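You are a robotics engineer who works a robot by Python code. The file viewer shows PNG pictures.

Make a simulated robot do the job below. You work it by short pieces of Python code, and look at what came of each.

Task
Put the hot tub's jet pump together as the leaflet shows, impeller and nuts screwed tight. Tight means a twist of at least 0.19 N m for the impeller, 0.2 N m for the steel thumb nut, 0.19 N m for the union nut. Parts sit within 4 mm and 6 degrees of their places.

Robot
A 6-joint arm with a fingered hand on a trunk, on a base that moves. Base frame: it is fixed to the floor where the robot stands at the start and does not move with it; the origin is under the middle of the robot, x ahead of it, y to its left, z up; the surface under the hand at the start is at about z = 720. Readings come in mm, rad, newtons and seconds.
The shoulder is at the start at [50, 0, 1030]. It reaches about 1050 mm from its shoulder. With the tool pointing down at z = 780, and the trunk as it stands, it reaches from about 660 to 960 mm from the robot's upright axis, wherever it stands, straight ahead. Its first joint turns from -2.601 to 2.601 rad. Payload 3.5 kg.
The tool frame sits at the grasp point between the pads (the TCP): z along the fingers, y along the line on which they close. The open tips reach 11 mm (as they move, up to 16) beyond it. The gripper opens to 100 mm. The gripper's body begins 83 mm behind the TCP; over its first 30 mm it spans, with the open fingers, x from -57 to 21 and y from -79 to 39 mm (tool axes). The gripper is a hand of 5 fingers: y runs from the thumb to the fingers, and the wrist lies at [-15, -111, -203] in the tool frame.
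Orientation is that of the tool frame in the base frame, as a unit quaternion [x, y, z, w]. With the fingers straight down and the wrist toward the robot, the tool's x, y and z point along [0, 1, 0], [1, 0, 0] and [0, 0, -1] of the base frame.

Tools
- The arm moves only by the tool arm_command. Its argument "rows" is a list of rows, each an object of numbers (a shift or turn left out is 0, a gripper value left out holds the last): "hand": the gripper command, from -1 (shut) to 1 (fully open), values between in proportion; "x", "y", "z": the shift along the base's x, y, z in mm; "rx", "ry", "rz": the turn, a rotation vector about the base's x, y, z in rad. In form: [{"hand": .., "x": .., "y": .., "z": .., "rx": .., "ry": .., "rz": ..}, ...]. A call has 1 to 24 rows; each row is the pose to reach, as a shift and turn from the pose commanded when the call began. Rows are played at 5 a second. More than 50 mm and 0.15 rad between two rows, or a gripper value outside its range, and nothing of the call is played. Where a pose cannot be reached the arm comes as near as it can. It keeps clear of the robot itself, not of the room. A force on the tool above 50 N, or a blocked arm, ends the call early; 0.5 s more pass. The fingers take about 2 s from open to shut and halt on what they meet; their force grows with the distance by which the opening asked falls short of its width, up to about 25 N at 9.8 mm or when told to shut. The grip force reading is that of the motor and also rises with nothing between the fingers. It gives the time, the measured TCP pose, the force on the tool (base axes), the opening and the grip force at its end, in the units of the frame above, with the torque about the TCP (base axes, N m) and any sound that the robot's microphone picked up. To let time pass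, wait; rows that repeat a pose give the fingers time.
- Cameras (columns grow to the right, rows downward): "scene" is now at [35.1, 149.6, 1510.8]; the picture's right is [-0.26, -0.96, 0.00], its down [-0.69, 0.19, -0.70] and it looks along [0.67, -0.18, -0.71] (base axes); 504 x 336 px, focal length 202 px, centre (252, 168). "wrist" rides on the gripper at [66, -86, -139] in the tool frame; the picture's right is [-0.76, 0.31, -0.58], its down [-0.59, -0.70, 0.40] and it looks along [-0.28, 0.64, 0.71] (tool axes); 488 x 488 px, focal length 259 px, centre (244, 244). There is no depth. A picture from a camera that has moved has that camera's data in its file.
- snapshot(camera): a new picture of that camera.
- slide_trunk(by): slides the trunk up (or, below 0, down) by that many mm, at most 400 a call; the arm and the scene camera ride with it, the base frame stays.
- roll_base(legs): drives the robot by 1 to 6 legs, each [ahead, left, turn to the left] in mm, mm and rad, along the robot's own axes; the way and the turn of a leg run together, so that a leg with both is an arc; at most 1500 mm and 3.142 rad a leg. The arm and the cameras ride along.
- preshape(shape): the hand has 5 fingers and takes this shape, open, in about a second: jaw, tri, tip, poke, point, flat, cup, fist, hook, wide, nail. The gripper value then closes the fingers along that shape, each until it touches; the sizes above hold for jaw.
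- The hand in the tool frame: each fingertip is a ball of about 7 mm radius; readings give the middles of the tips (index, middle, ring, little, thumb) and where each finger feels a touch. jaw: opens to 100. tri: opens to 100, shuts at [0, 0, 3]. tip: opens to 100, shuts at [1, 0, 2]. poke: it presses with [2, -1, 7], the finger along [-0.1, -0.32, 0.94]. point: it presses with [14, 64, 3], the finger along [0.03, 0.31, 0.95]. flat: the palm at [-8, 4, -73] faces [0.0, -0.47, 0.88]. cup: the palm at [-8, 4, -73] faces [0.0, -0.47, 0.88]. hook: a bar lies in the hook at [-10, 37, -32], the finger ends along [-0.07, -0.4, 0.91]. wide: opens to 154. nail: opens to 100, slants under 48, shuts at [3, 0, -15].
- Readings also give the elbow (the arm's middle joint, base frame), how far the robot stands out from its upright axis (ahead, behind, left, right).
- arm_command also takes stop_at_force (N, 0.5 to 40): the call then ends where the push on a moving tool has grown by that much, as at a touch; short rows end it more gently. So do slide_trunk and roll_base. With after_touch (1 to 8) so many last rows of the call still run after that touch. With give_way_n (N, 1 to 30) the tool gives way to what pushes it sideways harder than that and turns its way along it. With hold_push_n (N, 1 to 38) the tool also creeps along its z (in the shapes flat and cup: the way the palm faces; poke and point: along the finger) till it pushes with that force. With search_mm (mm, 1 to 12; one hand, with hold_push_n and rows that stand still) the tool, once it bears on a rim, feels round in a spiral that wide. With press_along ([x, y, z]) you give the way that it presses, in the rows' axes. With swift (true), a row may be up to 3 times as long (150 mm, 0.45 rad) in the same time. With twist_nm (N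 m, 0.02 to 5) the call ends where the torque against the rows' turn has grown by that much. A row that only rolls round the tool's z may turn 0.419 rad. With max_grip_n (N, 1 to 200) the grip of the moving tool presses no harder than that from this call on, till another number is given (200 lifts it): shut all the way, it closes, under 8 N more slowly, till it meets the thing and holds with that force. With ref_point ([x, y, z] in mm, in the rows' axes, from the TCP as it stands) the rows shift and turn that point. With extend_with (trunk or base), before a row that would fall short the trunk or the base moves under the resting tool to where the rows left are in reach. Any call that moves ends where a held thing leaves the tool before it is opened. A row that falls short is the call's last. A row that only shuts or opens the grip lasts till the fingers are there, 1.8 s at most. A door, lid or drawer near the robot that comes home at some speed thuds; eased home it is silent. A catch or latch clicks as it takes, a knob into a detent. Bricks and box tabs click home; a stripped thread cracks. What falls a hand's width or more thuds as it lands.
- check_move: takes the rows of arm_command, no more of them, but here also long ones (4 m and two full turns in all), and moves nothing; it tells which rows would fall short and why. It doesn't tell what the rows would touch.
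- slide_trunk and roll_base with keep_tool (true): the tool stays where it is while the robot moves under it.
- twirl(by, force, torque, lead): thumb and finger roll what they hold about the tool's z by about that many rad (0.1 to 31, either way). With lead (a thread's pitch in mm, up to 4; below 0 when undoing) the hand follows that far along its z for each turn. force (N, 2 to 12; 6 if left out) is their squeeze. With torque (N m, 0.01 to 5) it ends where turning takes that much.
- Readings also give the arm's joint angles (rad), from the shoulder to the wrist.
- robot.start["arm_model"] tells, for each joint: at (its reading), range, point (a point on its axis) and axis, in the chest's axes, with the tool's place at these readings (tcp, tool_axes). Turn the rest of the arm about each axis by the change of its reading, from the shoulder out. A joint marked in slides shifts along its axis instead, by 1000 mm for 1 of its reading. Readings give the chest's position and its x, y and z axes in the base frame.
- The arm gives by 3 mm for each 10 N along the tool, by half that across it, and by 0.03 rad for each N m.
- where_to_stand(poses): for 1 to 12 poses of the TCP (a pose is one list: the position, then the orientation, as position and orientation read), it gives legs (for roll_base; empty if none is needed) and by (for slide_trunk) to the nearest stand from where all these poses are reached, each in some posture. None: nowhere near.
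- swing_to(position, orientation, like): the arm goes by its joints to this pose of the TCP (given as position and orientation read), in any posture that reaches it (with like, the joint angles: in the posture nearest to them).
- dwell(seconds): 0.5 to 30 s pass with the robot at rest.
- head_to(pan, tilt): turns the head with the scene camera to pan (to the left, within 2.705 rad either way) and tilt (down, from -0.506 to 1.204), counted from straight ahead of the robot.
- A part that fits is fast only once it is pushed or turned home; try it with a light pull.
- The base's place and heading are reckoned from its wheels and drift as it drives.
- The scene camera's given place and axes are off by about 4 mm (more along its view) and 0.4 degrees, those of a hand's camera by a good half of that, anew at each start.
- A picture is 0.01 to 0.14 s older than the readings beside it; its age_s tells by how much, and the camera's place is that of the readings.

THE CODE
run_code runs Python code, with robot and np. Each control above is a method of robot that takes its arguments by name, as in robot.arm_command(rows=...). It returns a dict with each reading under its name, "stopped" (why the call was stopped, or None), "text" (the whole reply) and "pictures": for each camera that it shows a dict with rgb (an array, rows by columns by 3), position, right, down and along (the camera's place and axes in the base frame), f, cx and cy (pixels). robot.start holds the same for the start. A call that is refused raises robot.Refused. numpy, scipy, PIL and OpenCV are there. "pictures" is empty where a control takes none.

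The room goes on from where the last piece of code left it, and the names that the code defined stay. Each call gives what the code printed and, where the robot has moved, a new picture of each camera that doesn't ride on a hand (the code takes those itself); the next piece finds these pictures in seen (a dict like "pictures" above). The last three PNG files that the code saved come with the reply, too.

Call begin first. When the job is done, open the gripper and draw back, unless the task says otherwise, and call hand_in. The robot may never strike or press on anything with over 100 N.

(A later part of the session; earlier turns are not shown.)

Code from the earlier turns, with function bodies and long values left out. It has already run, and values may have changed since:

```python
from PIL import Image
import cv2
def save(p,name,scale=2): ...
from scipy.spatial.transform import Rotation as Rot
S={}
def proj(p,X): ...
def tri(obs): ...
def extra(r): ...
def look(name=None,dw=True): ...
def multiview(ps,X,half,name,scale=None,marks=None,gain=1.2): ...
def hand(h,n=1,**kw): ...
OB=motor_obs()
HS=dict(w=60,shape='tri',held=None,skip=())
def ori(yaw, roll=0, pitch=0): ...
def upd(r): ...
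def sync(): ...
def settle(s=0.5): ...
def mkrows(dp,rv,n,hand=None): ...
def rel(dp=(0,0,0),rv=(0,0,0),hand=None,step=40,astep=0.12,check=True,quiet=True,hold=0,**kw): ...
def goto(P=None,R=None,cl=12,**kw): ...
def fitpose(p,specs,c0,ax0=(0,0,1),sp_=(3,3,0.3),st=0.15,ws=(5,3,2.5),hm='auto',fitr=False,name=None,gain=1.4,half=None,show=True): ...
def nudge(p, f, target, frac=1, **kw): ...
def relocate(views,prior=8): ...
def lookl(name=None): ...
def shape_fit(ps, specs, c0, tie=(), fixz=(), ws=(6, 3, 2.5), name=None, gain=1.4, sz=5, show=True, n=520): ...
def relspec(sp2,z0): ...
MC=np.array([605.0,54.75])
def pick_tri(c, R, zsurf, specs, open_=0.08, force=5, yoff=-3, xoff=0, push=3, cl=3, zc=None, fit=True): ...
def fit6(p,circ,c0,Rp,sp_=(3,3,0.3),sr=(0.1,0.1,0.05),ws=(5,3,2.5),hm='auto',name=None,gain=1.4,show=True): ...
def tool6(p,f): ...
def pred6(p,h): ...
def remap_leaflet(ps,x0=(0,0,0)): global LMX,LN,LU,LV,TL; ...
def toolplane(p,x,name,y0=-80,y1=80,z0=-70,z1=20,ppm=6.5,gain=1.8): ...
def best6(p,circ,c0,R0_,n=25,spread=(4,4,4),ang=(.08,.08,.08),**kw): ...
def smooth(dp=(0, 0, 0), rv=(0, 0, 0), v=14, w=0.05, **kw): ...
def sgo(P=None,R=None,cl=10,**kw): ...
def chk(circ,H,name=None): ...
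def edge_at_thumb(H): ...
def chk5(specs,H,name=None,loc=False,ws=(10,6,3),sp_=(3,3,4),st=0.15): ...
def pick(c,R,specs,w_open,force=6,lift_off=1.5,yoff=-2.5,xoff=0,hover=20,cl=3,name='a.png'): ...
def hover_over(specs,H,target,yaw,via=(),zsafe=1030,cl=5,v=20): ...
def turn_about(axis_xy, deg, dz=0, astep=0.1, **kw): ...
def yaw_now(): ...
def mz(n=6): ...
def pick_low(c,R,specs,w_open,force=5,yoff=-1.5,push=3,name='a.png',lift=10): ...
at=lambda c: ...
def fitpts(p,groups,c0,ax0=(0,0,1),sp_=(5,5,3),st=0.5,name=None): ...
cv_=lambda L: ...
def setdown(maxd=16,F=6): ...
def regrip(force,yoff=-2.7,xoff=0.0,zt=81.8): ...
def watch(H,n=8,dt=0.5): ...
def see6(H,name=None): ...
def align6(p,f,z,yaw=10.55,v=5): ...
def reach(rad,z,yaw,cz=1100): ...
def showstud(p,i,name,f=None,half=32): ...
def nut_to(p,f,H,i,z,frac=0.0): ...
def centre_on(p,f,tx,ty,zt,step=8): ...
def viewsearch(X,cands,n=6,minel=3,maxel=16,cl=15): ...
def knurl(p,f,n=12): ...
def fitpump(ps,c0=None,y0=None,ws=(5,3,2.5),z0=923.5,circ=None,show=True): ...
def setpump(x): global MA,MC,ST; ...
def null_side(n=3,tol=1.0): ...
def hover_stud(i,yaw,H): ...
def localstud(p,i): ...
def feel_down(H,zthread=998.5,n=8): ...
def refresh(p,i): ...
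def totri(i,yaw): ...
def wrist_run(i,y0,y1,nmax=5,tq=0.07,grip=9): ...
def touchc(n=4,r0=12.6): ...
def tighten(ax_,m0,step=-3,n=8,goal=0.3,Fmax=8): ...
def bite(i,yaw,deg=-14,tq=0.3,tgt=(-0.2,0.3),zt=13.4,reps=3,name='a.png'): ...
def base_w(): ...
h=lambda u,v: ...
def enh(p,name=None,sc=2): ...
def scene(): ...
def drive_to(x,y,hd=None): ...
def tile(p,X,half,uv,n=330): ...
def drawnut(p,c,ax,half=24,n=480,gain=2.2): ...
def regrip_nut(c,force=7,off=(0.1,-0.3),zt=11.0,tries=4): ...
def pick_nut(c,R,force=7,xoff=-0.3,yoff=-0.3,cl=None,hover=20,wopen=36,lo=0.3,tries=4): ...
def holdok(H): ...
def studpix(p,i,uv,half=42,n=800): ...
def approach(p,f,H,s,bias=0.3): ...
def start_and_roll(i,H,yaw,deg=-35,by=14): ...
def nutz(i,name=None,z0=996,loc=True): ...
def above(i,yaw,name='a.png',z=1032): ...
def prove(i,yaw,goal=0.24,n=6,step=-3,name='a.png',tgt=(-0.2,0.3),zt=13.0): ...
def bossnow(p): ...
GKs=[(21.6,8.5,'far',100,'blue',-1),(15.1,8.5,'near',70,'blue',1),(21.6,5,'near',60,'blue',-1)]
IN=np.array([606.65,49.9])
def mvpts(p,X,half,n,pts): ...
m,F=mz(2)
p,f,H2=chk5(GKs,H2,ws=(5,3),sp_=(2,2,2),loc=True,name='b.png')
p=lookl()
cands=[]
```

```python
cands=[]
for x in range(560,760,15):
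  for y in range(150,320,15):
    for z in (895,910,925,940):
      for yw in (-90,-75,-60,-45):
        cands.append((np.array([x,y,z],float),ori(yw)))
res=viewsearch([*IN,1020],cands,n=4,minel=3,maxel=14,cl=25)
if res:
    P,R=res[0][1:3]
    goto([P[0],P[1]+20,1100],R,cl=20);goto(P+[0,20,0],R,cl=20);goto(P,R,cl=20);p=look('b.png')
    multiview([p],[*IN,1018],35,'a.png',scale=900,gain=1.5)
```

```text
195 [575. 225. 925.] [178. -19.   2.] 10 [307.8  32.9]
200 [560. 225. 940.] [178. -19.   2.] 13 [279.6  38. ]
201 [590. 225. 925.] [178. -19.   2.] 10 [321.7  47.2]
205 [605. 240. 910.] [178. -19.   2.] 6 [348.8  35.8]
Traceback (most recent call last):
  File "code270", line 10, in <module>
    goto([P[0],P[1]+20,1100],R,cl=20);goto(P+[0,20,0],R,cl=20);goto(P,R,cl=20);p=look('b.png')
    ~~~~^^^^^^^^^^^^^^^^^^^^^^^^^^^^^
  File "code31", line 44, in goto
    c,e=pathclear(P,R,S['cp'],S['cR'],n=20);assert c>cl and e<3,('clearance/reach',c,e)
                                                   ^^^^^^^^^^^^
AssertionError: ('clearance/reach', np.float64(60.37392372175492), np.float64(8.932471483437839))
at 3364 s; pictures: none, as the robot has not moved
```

```python
goto([680,200,1130],ori(-8),cl=20)
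drive_to(-80,200,0)
ims=[]
for pan in (2.6,-2.6):
    upd(robot.head_to(pan=pan,tilt=1.1));s=scene();ims.append(s)
    im=np.ascontiguousarray(cv2.resize(s['rgb'],None,fx=2,fy=2,interpolation=cv2.INTER_CUBIC))
    a=np.linspace(0,2*np.pi,80)
    for c_,col in (((-170,60),(0,255,0)),(base_w()[0],(255,255,0))):
        for z in (0,300):
            Y=np.stack([c_[0]+335*np.cos(a),c_[1]+335*np.sin(a),0*a+z],-1);ok=(Y-s['position'])@s['along']>100
            for q in proj(s,Y[ok])*2: cv2.circle(im,tuple(int(v) for v in q),2,col if z==0 else (255,0,255),-1)
    Image.fromarray(im).save('a.png' if pan>0 else 'b.png')
upd(robot.head_to(pan=0.15,tilt=0.85))
```

```text
t 3367.9 pos [ 576.5  102.4 1129.5] F [0.2, 0.4, -0.5] M [0.0, 0.01, 0.0] w 50.2 g 0.1 stop None []
[-123.7, 184.8, 0.063]
(array([-78.4, 194.6]), np.float64(0.33866147089629745)) [ 576.   101.9 1129.7] -19.797807940739343
at 3379 s; pictures: scene, a.png, b.png
```

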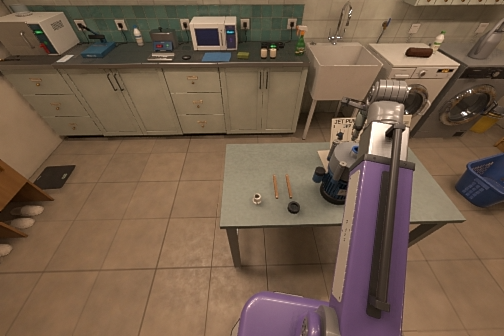

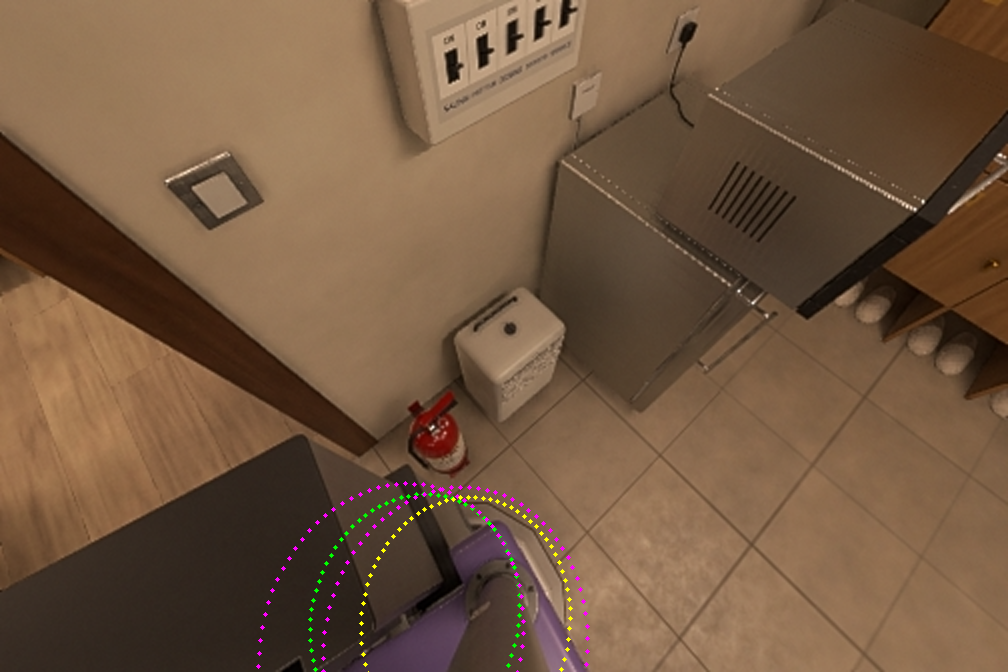

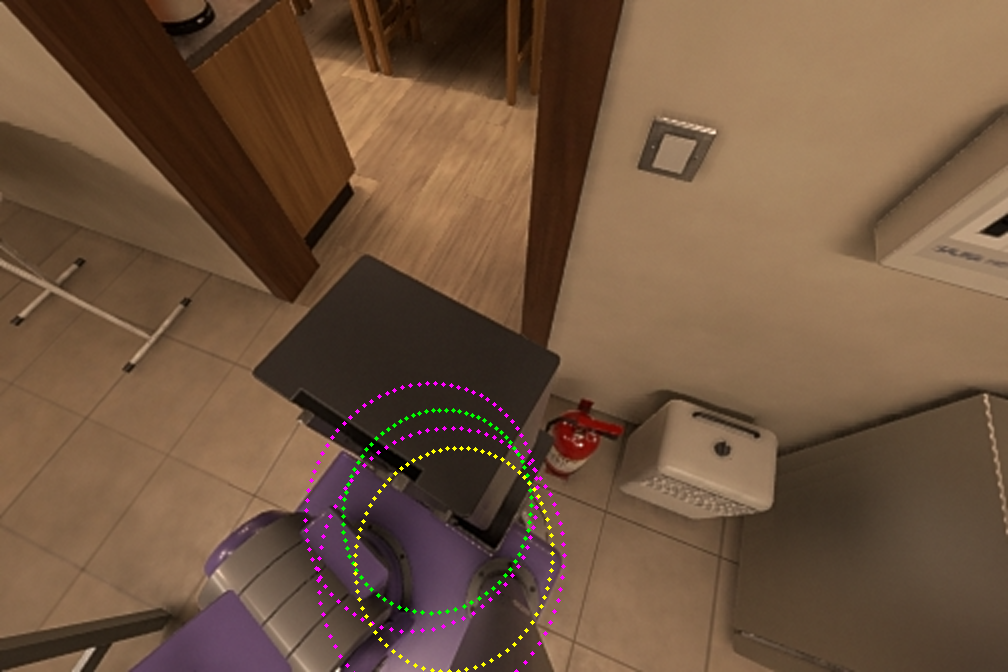

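```python
drive_to(-172,60,8)
ps=relocate([([620,90,1120],ori(0)),([600,40,1110],ori(10))],prior=10)
print(base_w());save(ps[0],'a.png')
x=fitpump(ps)
```

```text
t 3380.6 pos [ 482.6   55.2 1128.6] F [-0.2, 0.1, 0.7] M [0.01, 0.0, 0.01] w 50.2 g 0.1 stop None []
[-215.9, 40.0, 0.198]
(array([-178.9,   58. ]), np.float64(8.179268748348953)) [ 482.8   55.  1128.5] -12.045667743687206
locate 121 / 136 d [ 3.1  2.2  1.   0.1  1.2 -1.6] sig [0.5 0.3 0.6]
locate 142 / 152 d [ 3.9  1.9  0.3  0.1 -0.4 -2. ] sig [0.5 0.2 0.5]
drift -3.22 [39.2  5.4  0. ] [[-0.4, 0.2, 1.0], [0.4, -0.2, 0.3]]
(array([-175.,   60.]), np.float64(8.0527362248789))
pump [606.62, 49.67, 3.95] med 0.5 580
at 3385 s; pictures: scene, a.png
```

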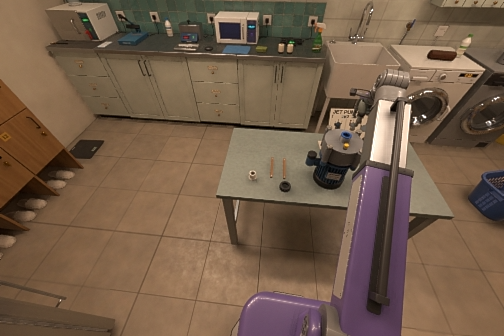

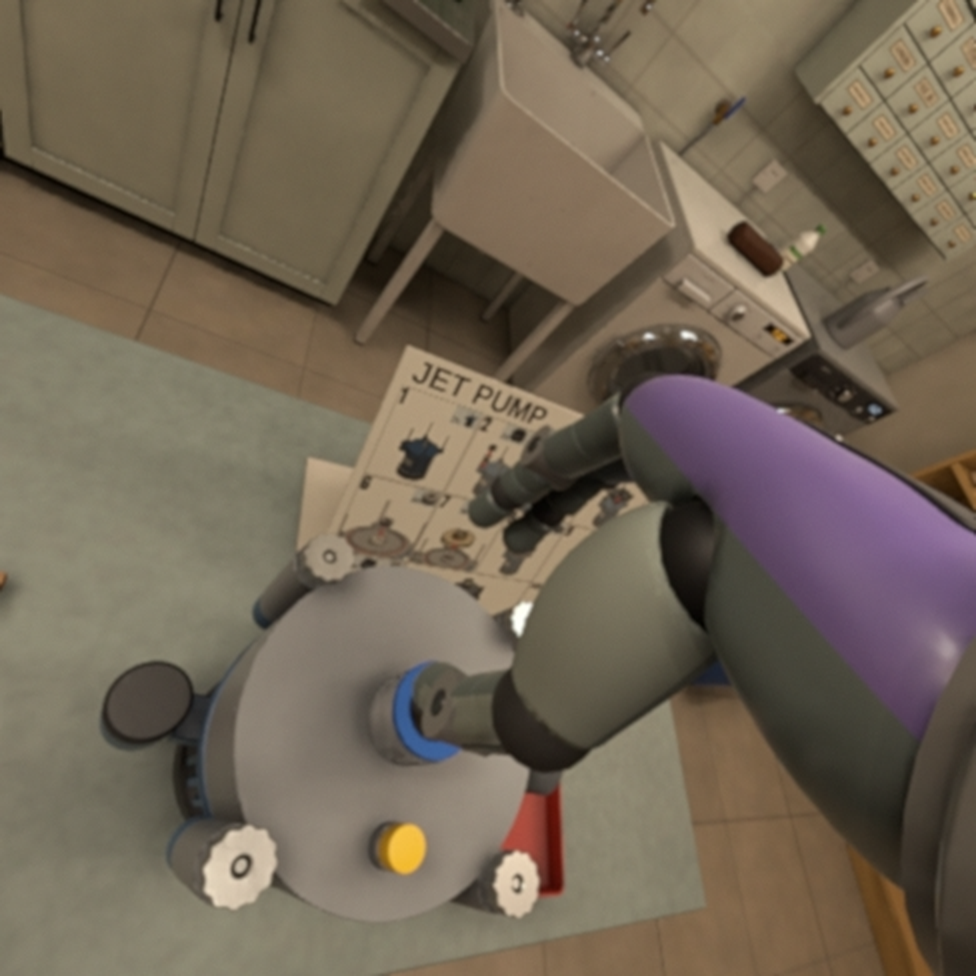

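```python
cands=[]
for x in range(420,680,20):
  for y in range(40,300,20):
    for z in (895,915,935):
      for yw in (-70,-55,-40,-25,-10):
        cands.append((np.array([x,y,z],float),ori(yw)))
res=viewsearch([*IN,1020],cands,n=6,minel=3,maxel=14,cl=25)
```

```text
203 [540. 220. 915.] [179.  13.   3.] 7 [342.1  42.6]
205 [500. 200. 915.] [176.  36.   3.] 7 [344.6  44.9]
206 [440. 140. 935.] [170.  59.   3.] 12 [292.6  35.2]
207 [560. 220. 915.] [179.  13.   3.] 7 [358.6  62.7]
213 [440. 140. 915.] [161.  80.   3.] 7 [354.1  53.8]
214 [520. 220. 935.] [179.  13.   3.] 11 [306.1  46.9]
at 3385 s; pictures: none, as the robot has not moved
```

```python
P,R=res[1][1:3]
goto([P[0],P[1]+20,1100],R,cl=20);goto(P+[0,20,0],R,cl=20);goto(P,R,cl=20);p=look('b.png')
multiview([p],[*IN,1015],40,'a.png',scale=900,gain=1.5);pSide=p
```

```text
at 3392 s; pictures: scene, b.png, a.png
```

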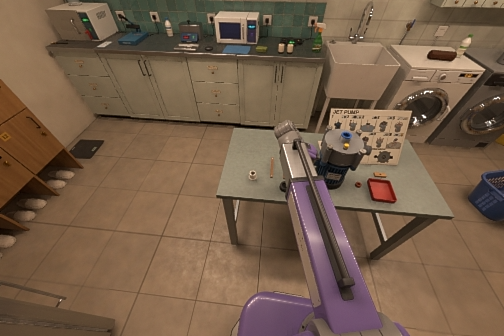

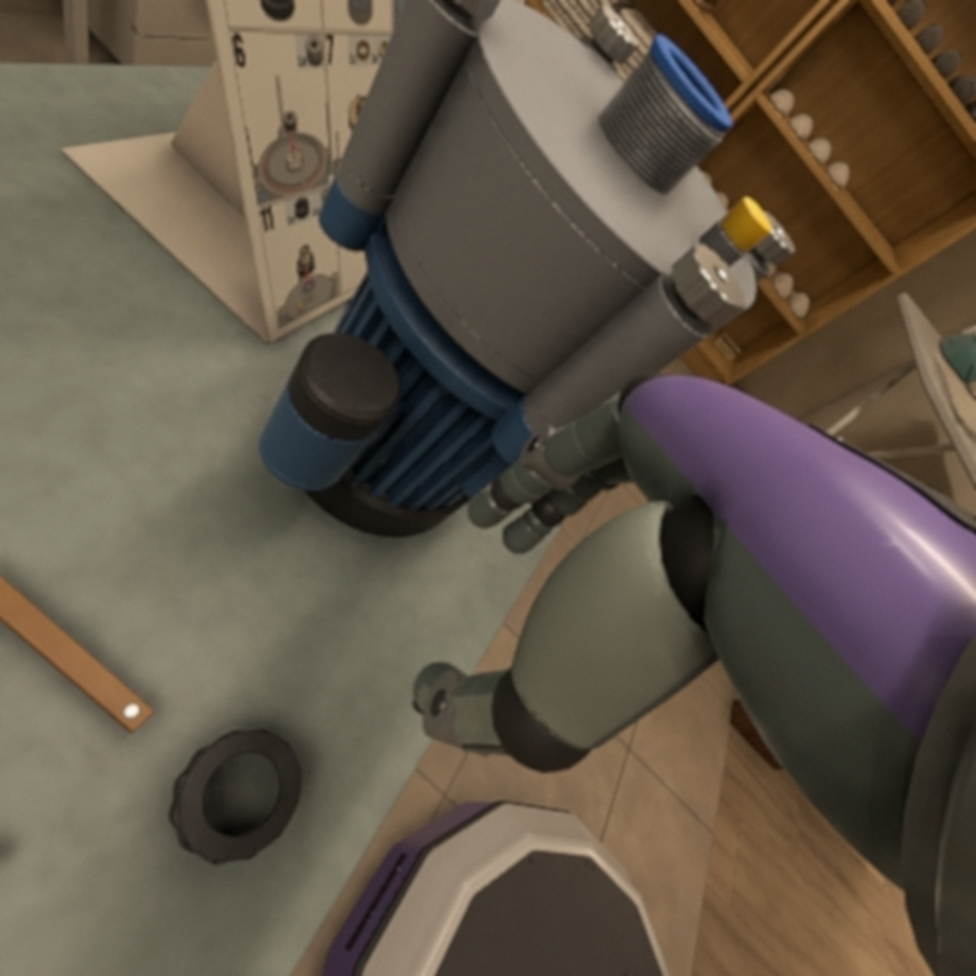

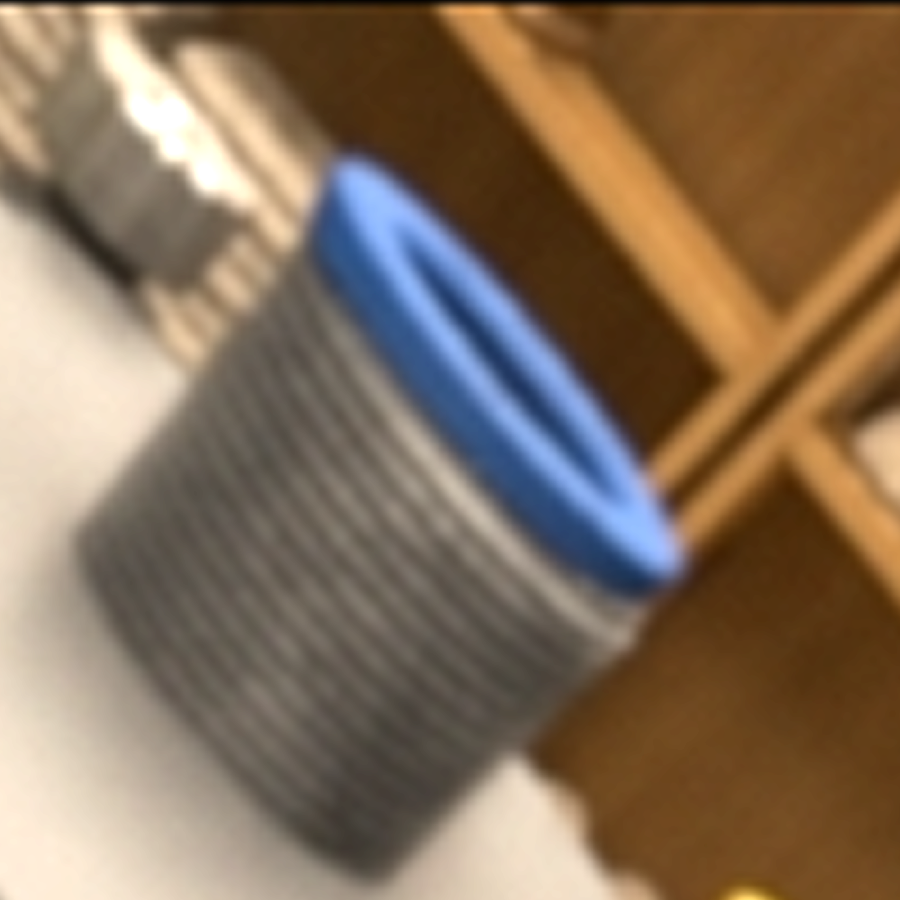

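```python
UNp=[];TPp=[]
for P,yw in (([490,240,830],-40),([500,265,790],0),([480,290,790],45),([530,300,770],20)):
    goto(P,ori(yw),cl=15);UNp.append(look())
for P,yw in (([500,430,840],0),([520,460,810],40),([530,400,790],-10),([530,490,780],70)):
    goto(S['cp']*[1,1,0]+[0,0,840],cl=15);goto([P[0],P[1],840],ori(yw),cl=15);goto(P,ori(yw),cl=15);TPp.append(look())
multiview(UNp,[480,257,732],45,'a.png',scale=520,gain=2.0)
multiview(TPp,[493,441,745],45,'b.png',scale=520,gain=1.1)
```

```text
Traceback (most recent call last):
  File "code275", line 5, in <module>
    goto(S['cp']*[1,1,0]+[0,0,840],cl=15);goto([P[0],P[1],840],ori(yw),cl=15);goto(P,ori(yw),cl=15);TPp.append(look())
                                                                              ~~~~^^^^^^^^^^^^^^^^^
  File "code31", line 44, in goto
    c,e=pathclear(P,R,S['cp'],S['cR'],n=20);assert c>cl and e<3,('clearance/reach',c,e)
                                                   ^^^^^^^^^^^^
AssertionError: ('clearance/reach', np.float64(5.930237365151292), np.float64(9.296583854869499e-07))
at 3415 s; pictures: scene
```

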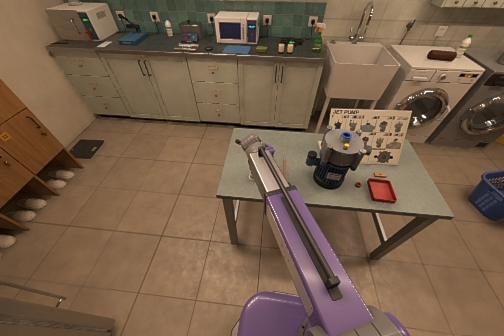

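```python
print(len(UNp),len(TPp))
multiview(UNp,[480,257,732],45,'a.png',scale=520,gain=2.0)
multiview(TPp,[493,441,745],45,'b.png',scale=520,gain=1.1)
```

```text
4 2
at 3415 s; pictures: a.png, b.png
```

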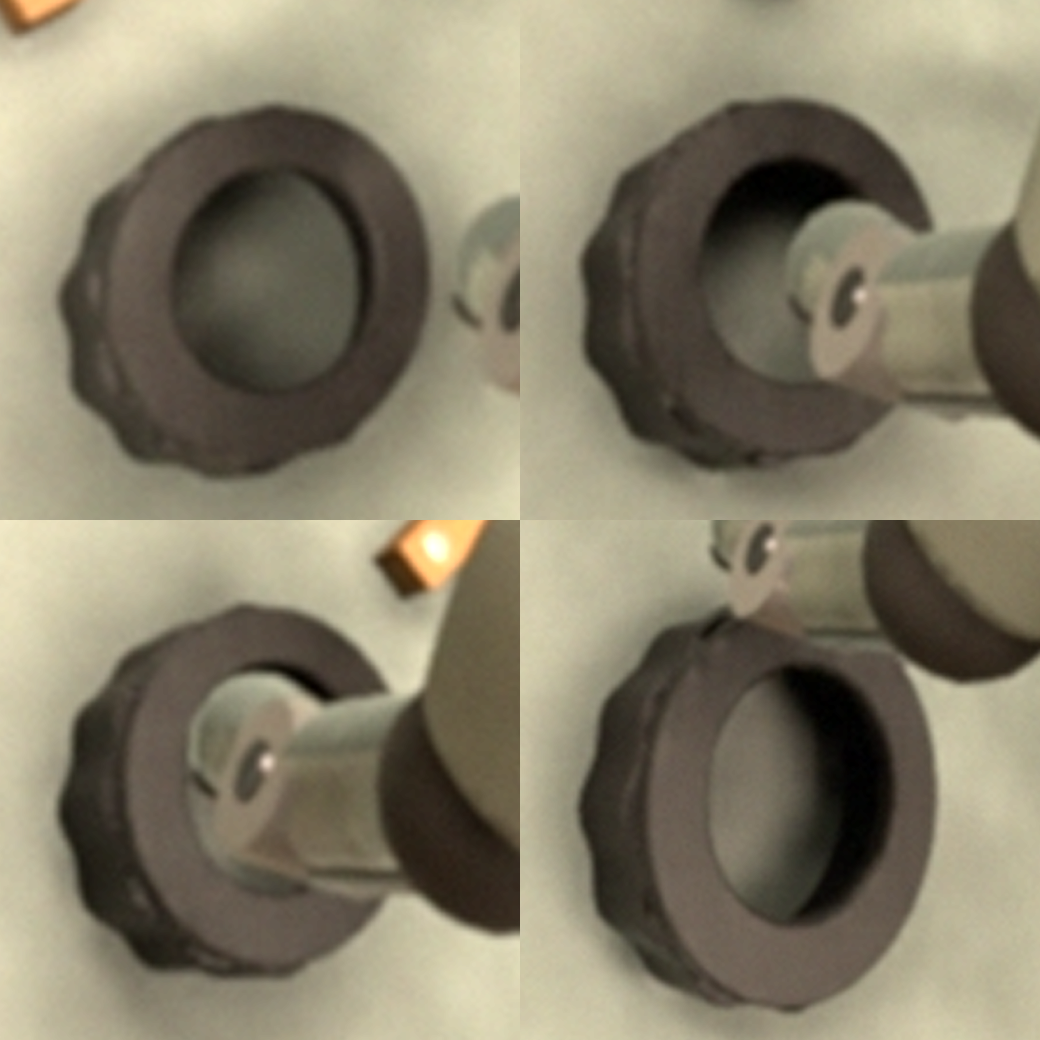

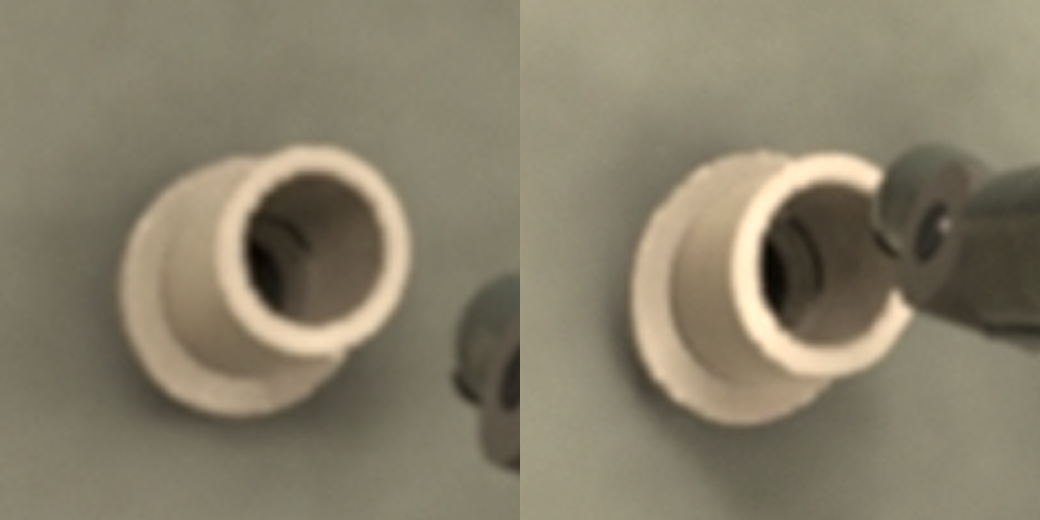

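```python
for P,yw in (([535,395,805],-10),([540,500,800],70),([470,400,810],-10)):
    goto(S['cp']*[1,1,0]+[0,0,845],cl=12);goto([P[0],P[1],845],ori(yw),cl=12);goto(P,ori(yw),cl=12);TPp.append(look())
goto(S['cp']*[1,1,0]+[0,0,860],cl=12)
cands=[]
for x in range(340,500,20):
  for y in range(300,520,20):
    for z in (745,765,790):
      for yw in (0,20,40,60):
        for t in (30,45):
          cands.append((np.array([x,y,z],float),ori(yw)*Rot.from_euler('x',-t,degrees=True)))
print(cands[0][1].apply([0,0,1]))
res=viewsearch([493,441,730],cands,n=5,minel=3,maxel=20,cl=20)
multiview(TPp,[493,441,745],45,'b.png',scale=360,gain=1.1)
```

```text
[ 0.5 -0.1 -0.9]
254 [360. 360. 790.] [110.  88.  39.] 19 [ 97.5 242.4]
264 [360. 380. 790.] [110.  88.  39.] 19 [116.8 252.6]
265 [380. 420. 790.] [110.  88.  39.] 20 [152.2 278.8]
267 [460. 320. 790.] [ 56. 143.  61.] 20 [142.6 270.6]
273 [360. 400. 790.] [110.  88.  39.] 19 [134.7 262. ]
at 3434 s; pictures: scene, b.png
```

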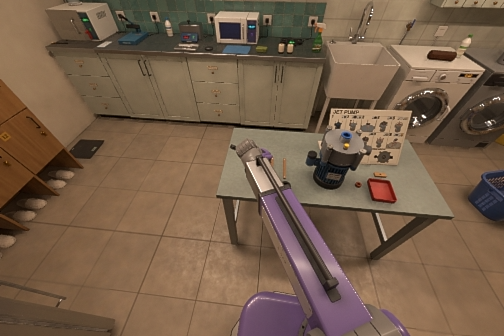

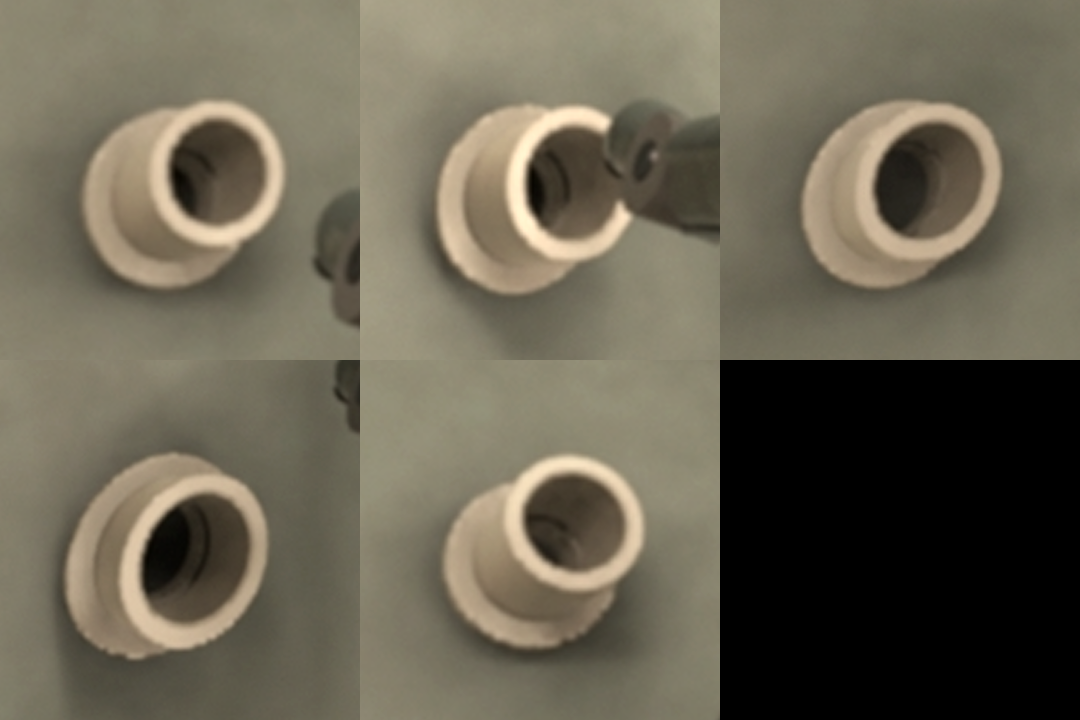

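```python
def ctr(ps,uvs):
    return tri([(p,u[0],u[1]) for p,u in zip(ps,uvs)])
P,R=res[0][1:3]
goto([400,370,860],R,cl=15);goto(P,R,cl=15);pl=look()
multiview([pl],[493,441,742],45,'b.png',scale=800,gain=1.1)
TPs0=[(17,765,'far',100,'gray',-1),(13,765,'all',180,'gray',1),(22,731,'near',80,'gray',-1)]
multiview(TPp,[493,441,745],45,'a.png',scale=360,gain=1.1,marks=[(493,441,765,17),(493,441,731,22)])
```

```text
at 3438 s; pictures: scene, b.png, a.png
```

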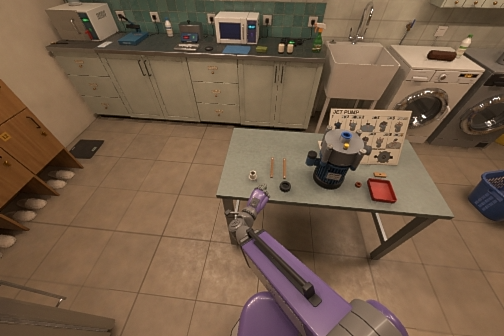

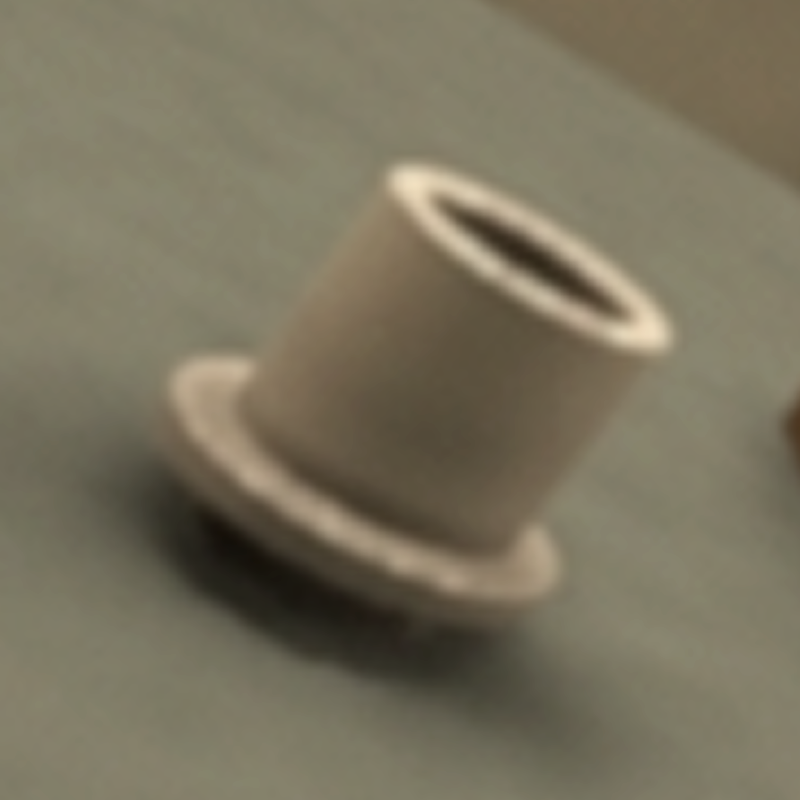

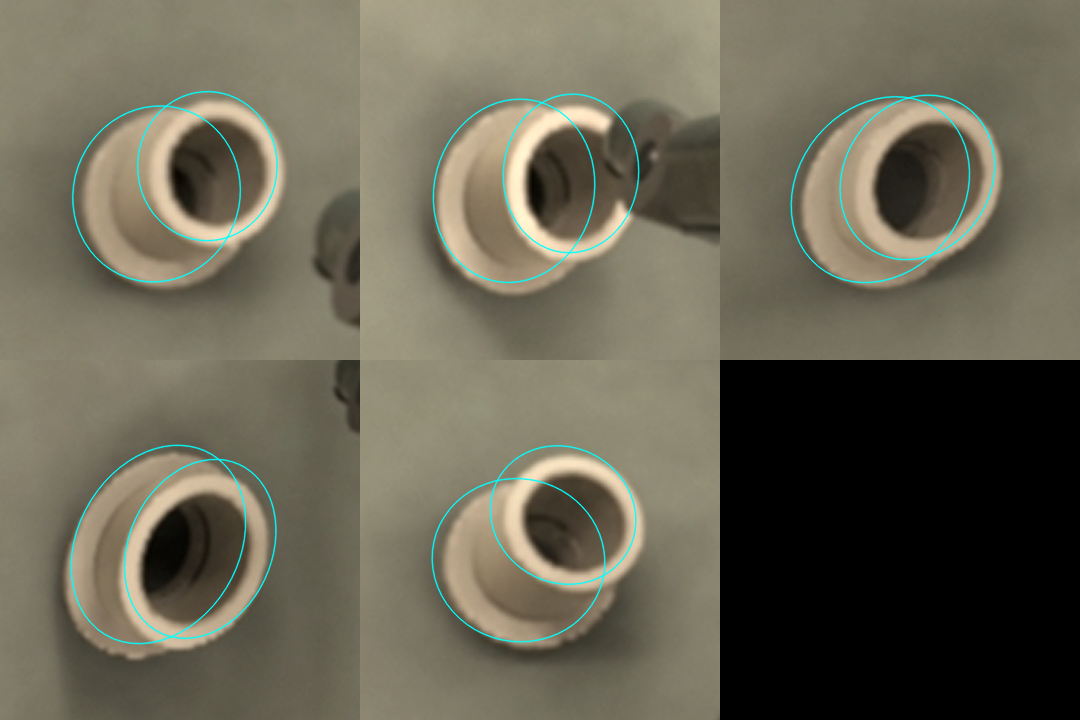

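```python
goto([400,370,860],R,cl=15);goto([470,350,880],ori(15),cl=15)
TPs0=[(16.5,765,'far',90,'gray',-1),(12.5,765,'all',180,'gray',1),(21.8,731,'near',80,'gray',-1),(16.5,765,'near',60,'gray',-1)]
xyT,spT=shape_fit(TPp+[pl],TPs0,[490.5,438.8],tie=[(0,1,'z'),(0,3,'z'),(0,3,'r')],ws=(4,3,2),name='a.png',gain=1.1)
UNs0=[(29,744,'far',80,'gray',1),(18.3,744,'near',80,'gray',0),(18.3,744,'far',70,'gray',1),(28.5,744,'near',60,'gray',-1)]
multiview(UNp,[480,257,732],45,'b.png',scale=520,gain=2.0,marks=[(480,257,744,29),(480,257,744,18.3),(480,257,720.5,31)])
```

```text
Traceback (most recent call last):
  File "code279", line 1, in <module>
    goto([400,370,860],R,cl=15);goto([470,350,880],ori(15),cl=15)
                                ~~~~^^^^^^^^^^^^^^^^^^^^^^^^^^^^^
  File "code31", line 45, in goto
    r=rel(P-S['cp'],(R*S['cR'].inv()).as_rotvec(),**kw)
  File "code31", line 35, in rel
    if not c.startswith('every row'): raise RuntimeError(c)
                                      ^^^^^^^^^^^^^^^^^^^^^
RuntimeError: would fall short: row 1, 2, 3 (row 1: joint 3 at its end (1 is at the shoulder); short by 5.0 mm and 0.07 rad; another posture of the arm reaches the last pose; with extend_with the robot looks for a place from which the rows are in reach)
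fingertips at the last pose, as now bent (base frame): [[442.0, 380.0, 877.0], [444.0, 363.0, 877.0], [396.0, 342.0, 920.0], [398.0, 332.0, 928.0], [378.0, 364.0, 877.0]]
at 3440 s; pictures: scene
```

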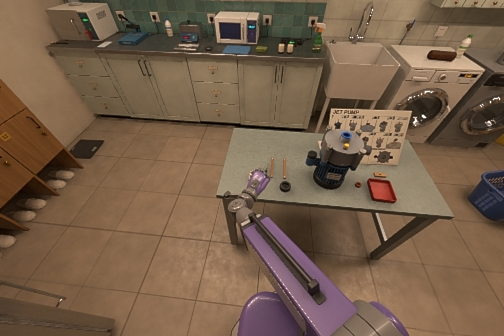

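```python
print(S['r']['joint angles'],S['cp'],S['r']['position'])
print([(j.get('range'),j.get('at')) for j in robot.start['arm_model']['joints']] if isinstance(robot.start['arm_model'],dict) and 'joints' in robot.start['arm_model'] else robot.start['arm_model'])
def trymove(P,R):
    dp=np.array(P,float)-S['cp'];rv=(R*S['cR'].inv()).as_rotvec();n=int(max(1,np.ceil(np.linalg.norm(dp)/40),np.ceil(np.linalg.norm(rv)/0.12)))
    return robot.check_move(rows=mkrows(dp,rv,min(n,24)))['text'].split('\n')[0]
for P,R_ in (([470,380,880],S['cR']),([500,380,880],ori(15)),([520,400,900],ori(15)),([470,370,860],ori(0))):
    print(P,trymove(P,R_))
```

```text
[-0.688, 1.192, 0.0, 0.005, -1.656, -1.026, 1.97] [400.5 370.3 860.5] [401.5 371.  861.8]
{'at': [-0.09669, 1.96751, 0.0, 0.14975, -0.05986, -1.32453, 0.09198], 'range': [[-2.56563, 2.56563], [0.66323, 2.40855], [0.0, 0.0], [0.0, 0.33161], [-2.86234, 2.86234], [-2.00713, 2.00713], [-3.00197, 3.00197]], 'point': [[49.2, -0.7, -129.6], [49.1, -0.8, 0.4], [379.5, 31.1, 139.8], [535.3, 46.2, 205.6], [535.3, 46.2, 205.6], [627.1, 55.1, 244.3], [666.2, 55.1, 192.4]], 'axis': [[0.0008, 0.0008, -1.0], [0.0965, -0.9953, -0.0007], [0.0, 0.0, 0.0], [0.9177, 0.0887, 0.3873], [0.9177, 0.0887, 0.3873], [0.0733, -0.9958, 0.0545], [0.6025, 0.0006, -0.7981]], 'slides': [False, False, False, True, False, False, False], 'tcp': [738.5, 70.2, 41.4], 'tool_axes': [[0.0, 1.0, 0.0008], [1.0, 0.0, 0.0008], [0.0008, 0.0008, -1.0]]}
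[470, 380, 880] every row is in reach
[500, 380, 880] every row is in reach
[520, 400, 900] every row is in reach
[470, 370, 860] every row is in reach
at 3440 s; pictures: scene
```

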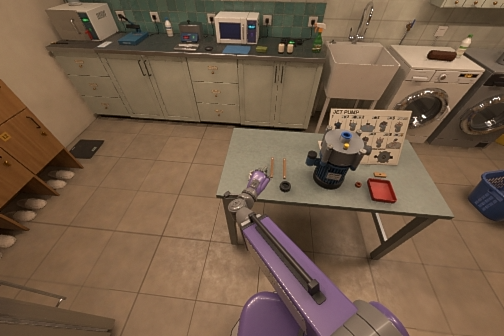

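```python
goto([520,400,900],ori(15),cl=15)
TPs0=[(16.5,765,'far',90,'gray',-1),(12.5,765,'all',180,'gray',1),(21.8,731,'near',80,'gray',-1),(16.5,765,'near',60,'gray',-1)]
xyT,spT=shape_fit(TPp+[pl],TPs0,[490.5,438.8],tie=[(0,1,'z'),(0,3,'z'),(0,3,'r')],ws=(4,3,2),name='a.png',gain=1.1)
UNs0=[(29,744,'far',80,'gray',1),(18.3,744,'near',80,'gray',0),(18.3,744,'far',70,'gray',1),(28.5,744,'near',60,'gray',-1)]
multiview(UNp,[480,257,732],45,'b.png',scale=520,gain=2.0,marks=[(480,257,744,29),(480,257,744,18.3),(480,257,720.5,31)])
```

```text
xy [491.9, 438.53] [(16.4, 764.5), (12.1, 764.5), (21.9, 732.6), (16.3, 764.5)] med 0.28 793
at 3442 s; pictures: scene, a.png, b.png
```

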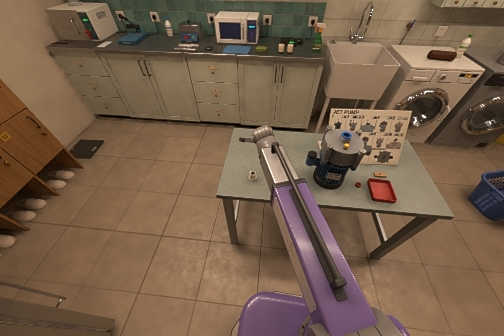

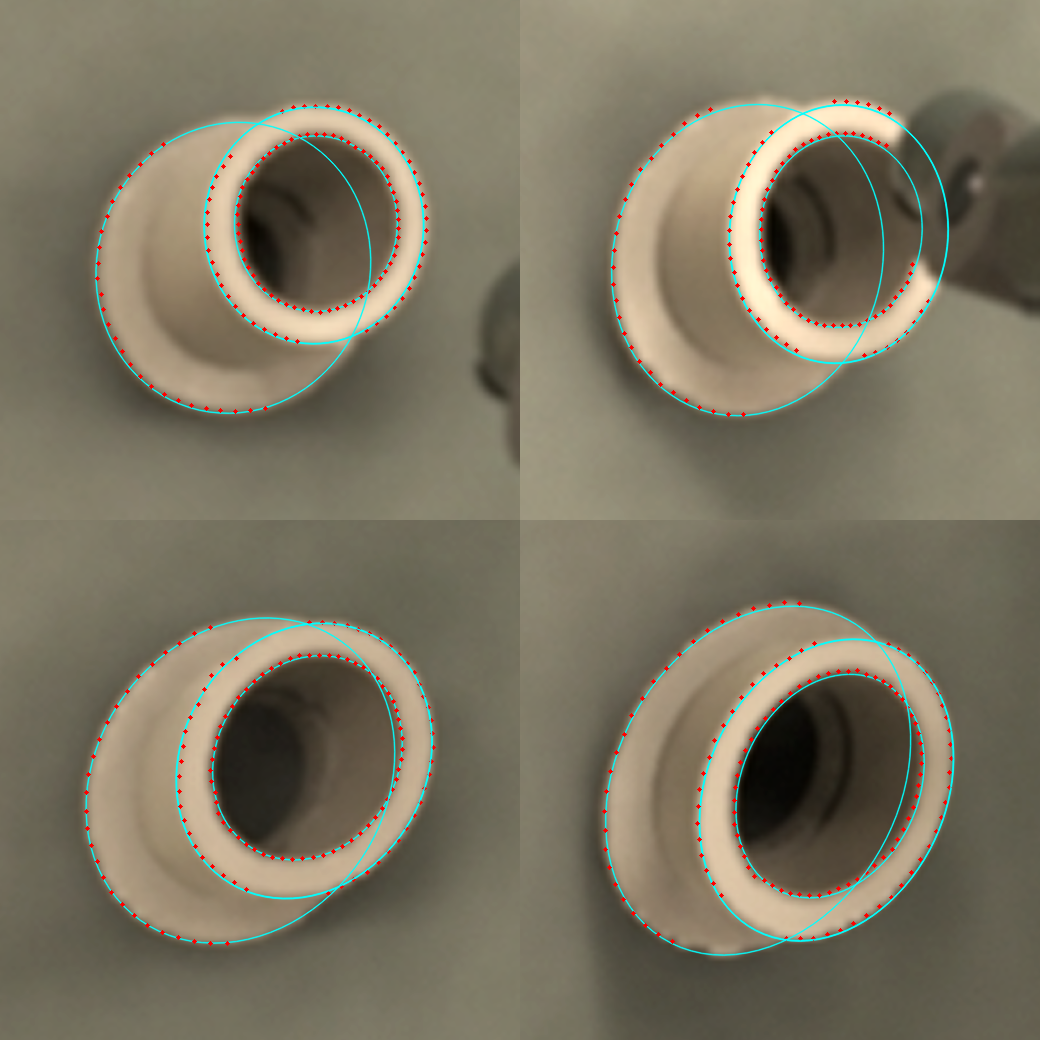

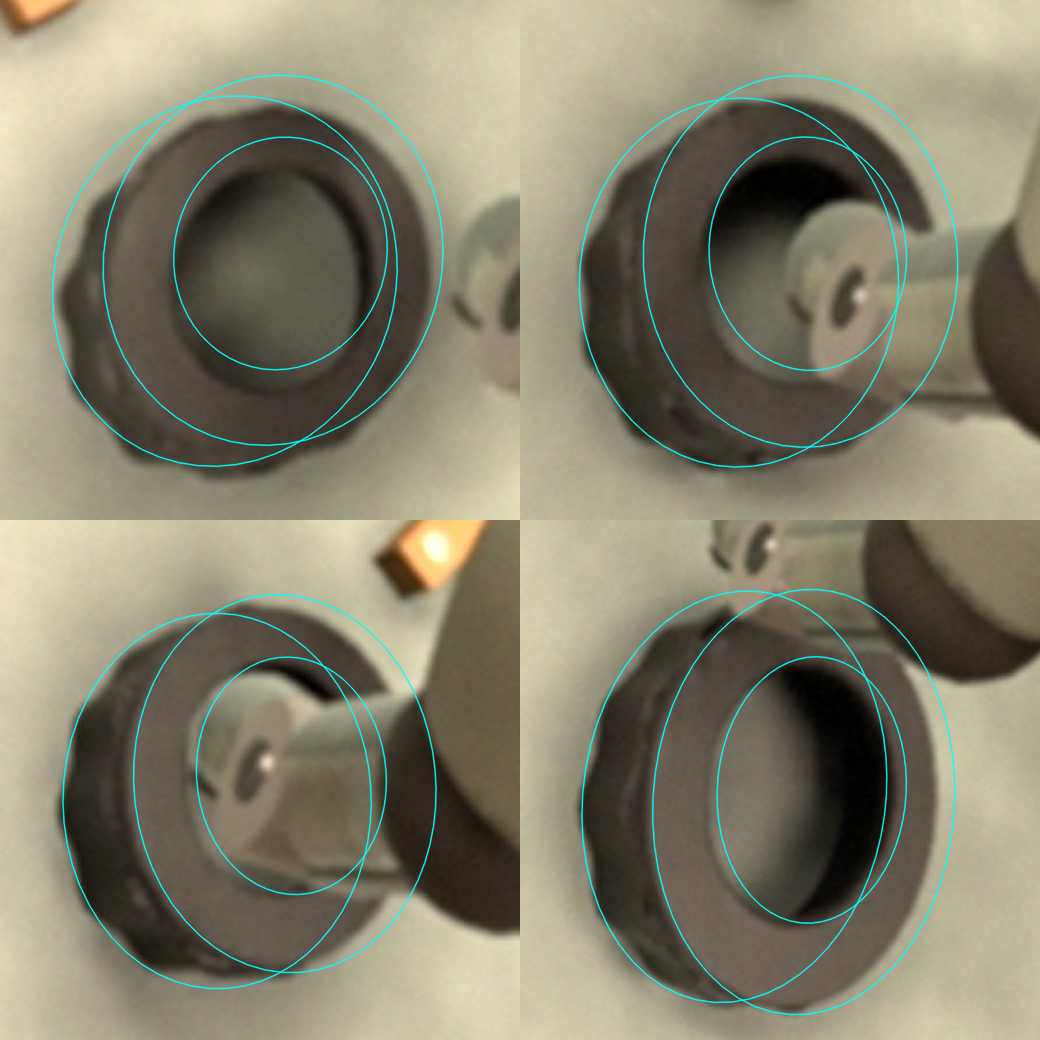

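```python
UNs0=[(28.3,741.5,'far',70,'gray',1),(17.6,741.5,'near',80,'gray',0),(17.6,741.5,'far',70,'gray',1),(28.3,741.5,'near',50,'gray',-1),(30,720.5,'near',60,'gray',1)]
xyU,spU=shape_fit(UNp+[pSide],UNs0,[477.5,257.5],tie=[(0,1,'z'),(0,2,'z'),(1,2,'r'),(0,3,'z')],fixz=[4],ws=(4,3,2),name='a.png',gain=2.0)
multiview([pl],[*xyT,742],40,'b.png',scale=800,gain=1.6,marks=[(*xyT,764.5,16.3),(*xyT,735,21.7),(*xyT,731,21.7),(*xyT,720.5,14)])
```

```text
xy [477.22, 258.67] [(27.3, 743.5), (17.4, 743.5), (17.4, 743.5), (27.0, 743.5), (28.2, 720.5)] med 0.53 507
at 3442 s; pictures: a.png, b.png
```

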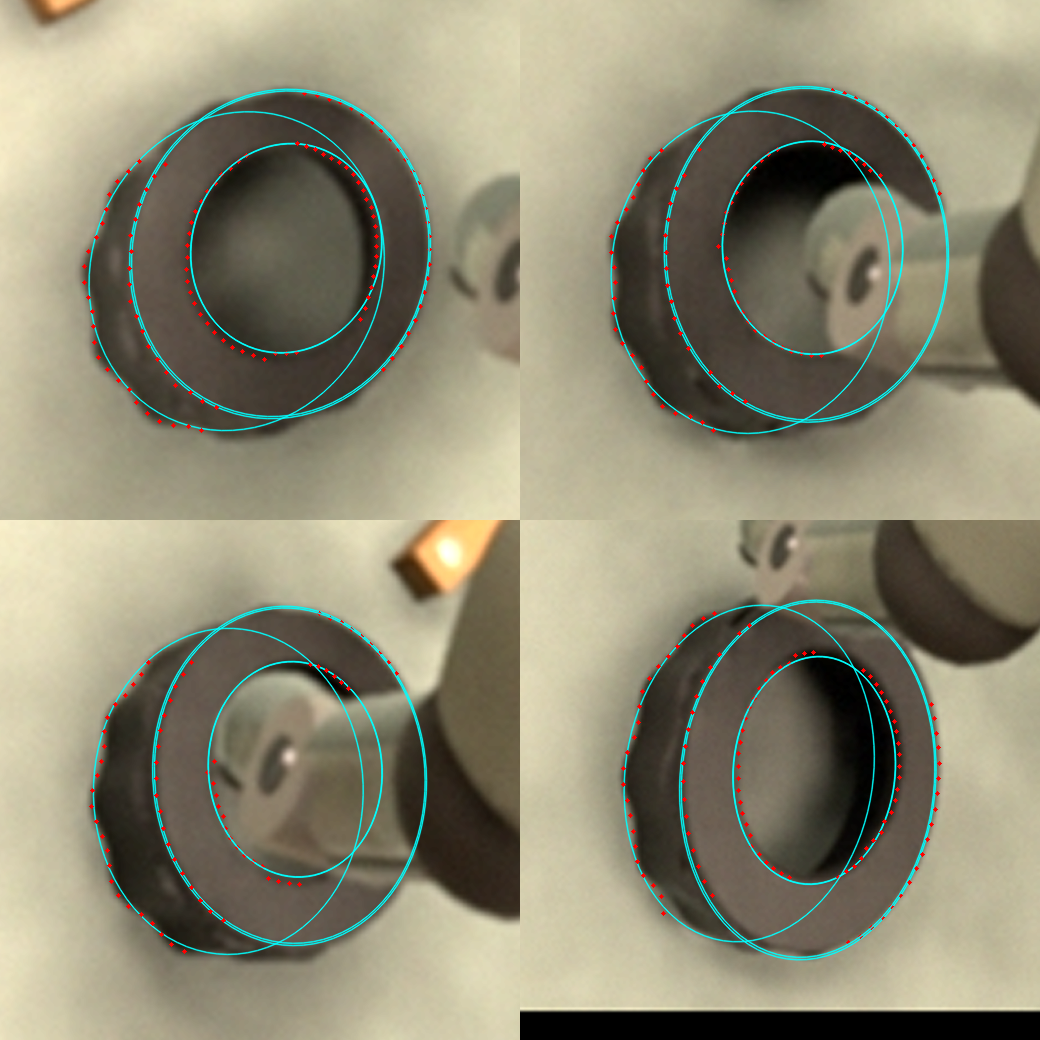

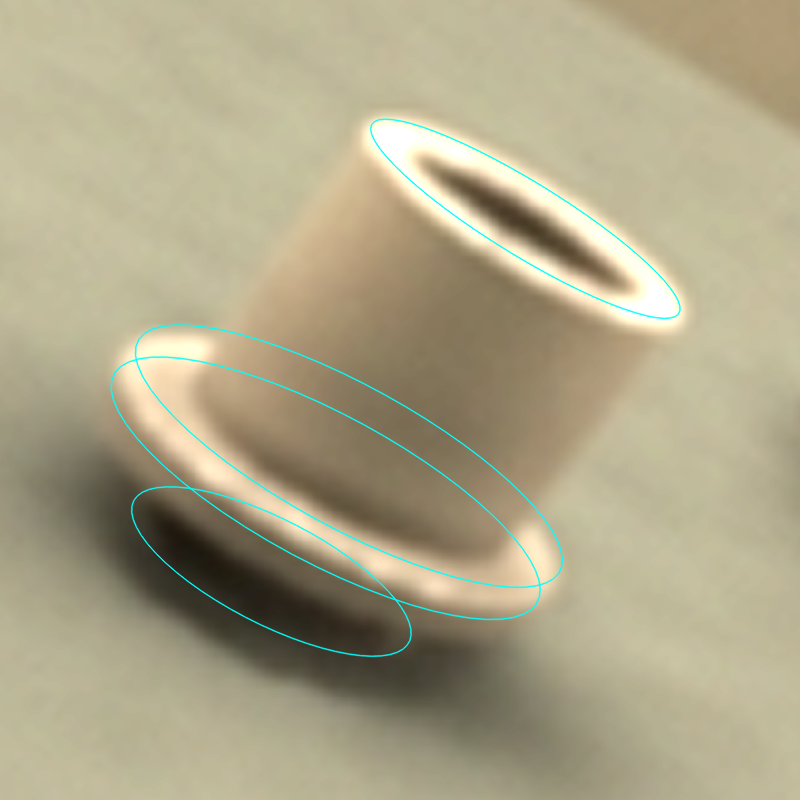

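```python
OB['tail']=(*xyT,22,720,765);OB['union']=(*xyU,29.5,720,744)
hand(19/50-1,2,max_grip_n=200);HS['w']=19
goto([520,330,1090],ori(5),cl=15)
Rp=ori(0)
goto([*(IN+[25,-25]),1075],Rp,cl=15);p=lookl()
f=fitpose(p,GKs,[*IN,1014.5],sp_=(3,3,3),st=0.2,ws=(6,3),name='b.png');print(p['Pt']-p['P'],S['r']['fingertips'])
goto([*(IN+[0.6,0]),1050],Rp,cl=5);p=lookl('a.png');print(p['Pt'],p['P'],S['cp'])
```

```text
c [606.96, 50.53, 1017.38] tilt deg [2.7, -1.7] r  74 / 78 med 0.16
[0.4 0.4 0.5] [[9.1, 16.6, 4.2], [-8.9, 16.9, 4.0], [-22.6, -17.3, -41.0], [-33.2, -16.2, -48.3], [0.0, -17.3, 3.1]]
[ 606.2   48.8 1050.5] [ 606.    48.3 1050.2] [ 607.    49.5 1050. ]
at 3451 s; pictures: scene, b.png, a.png
```

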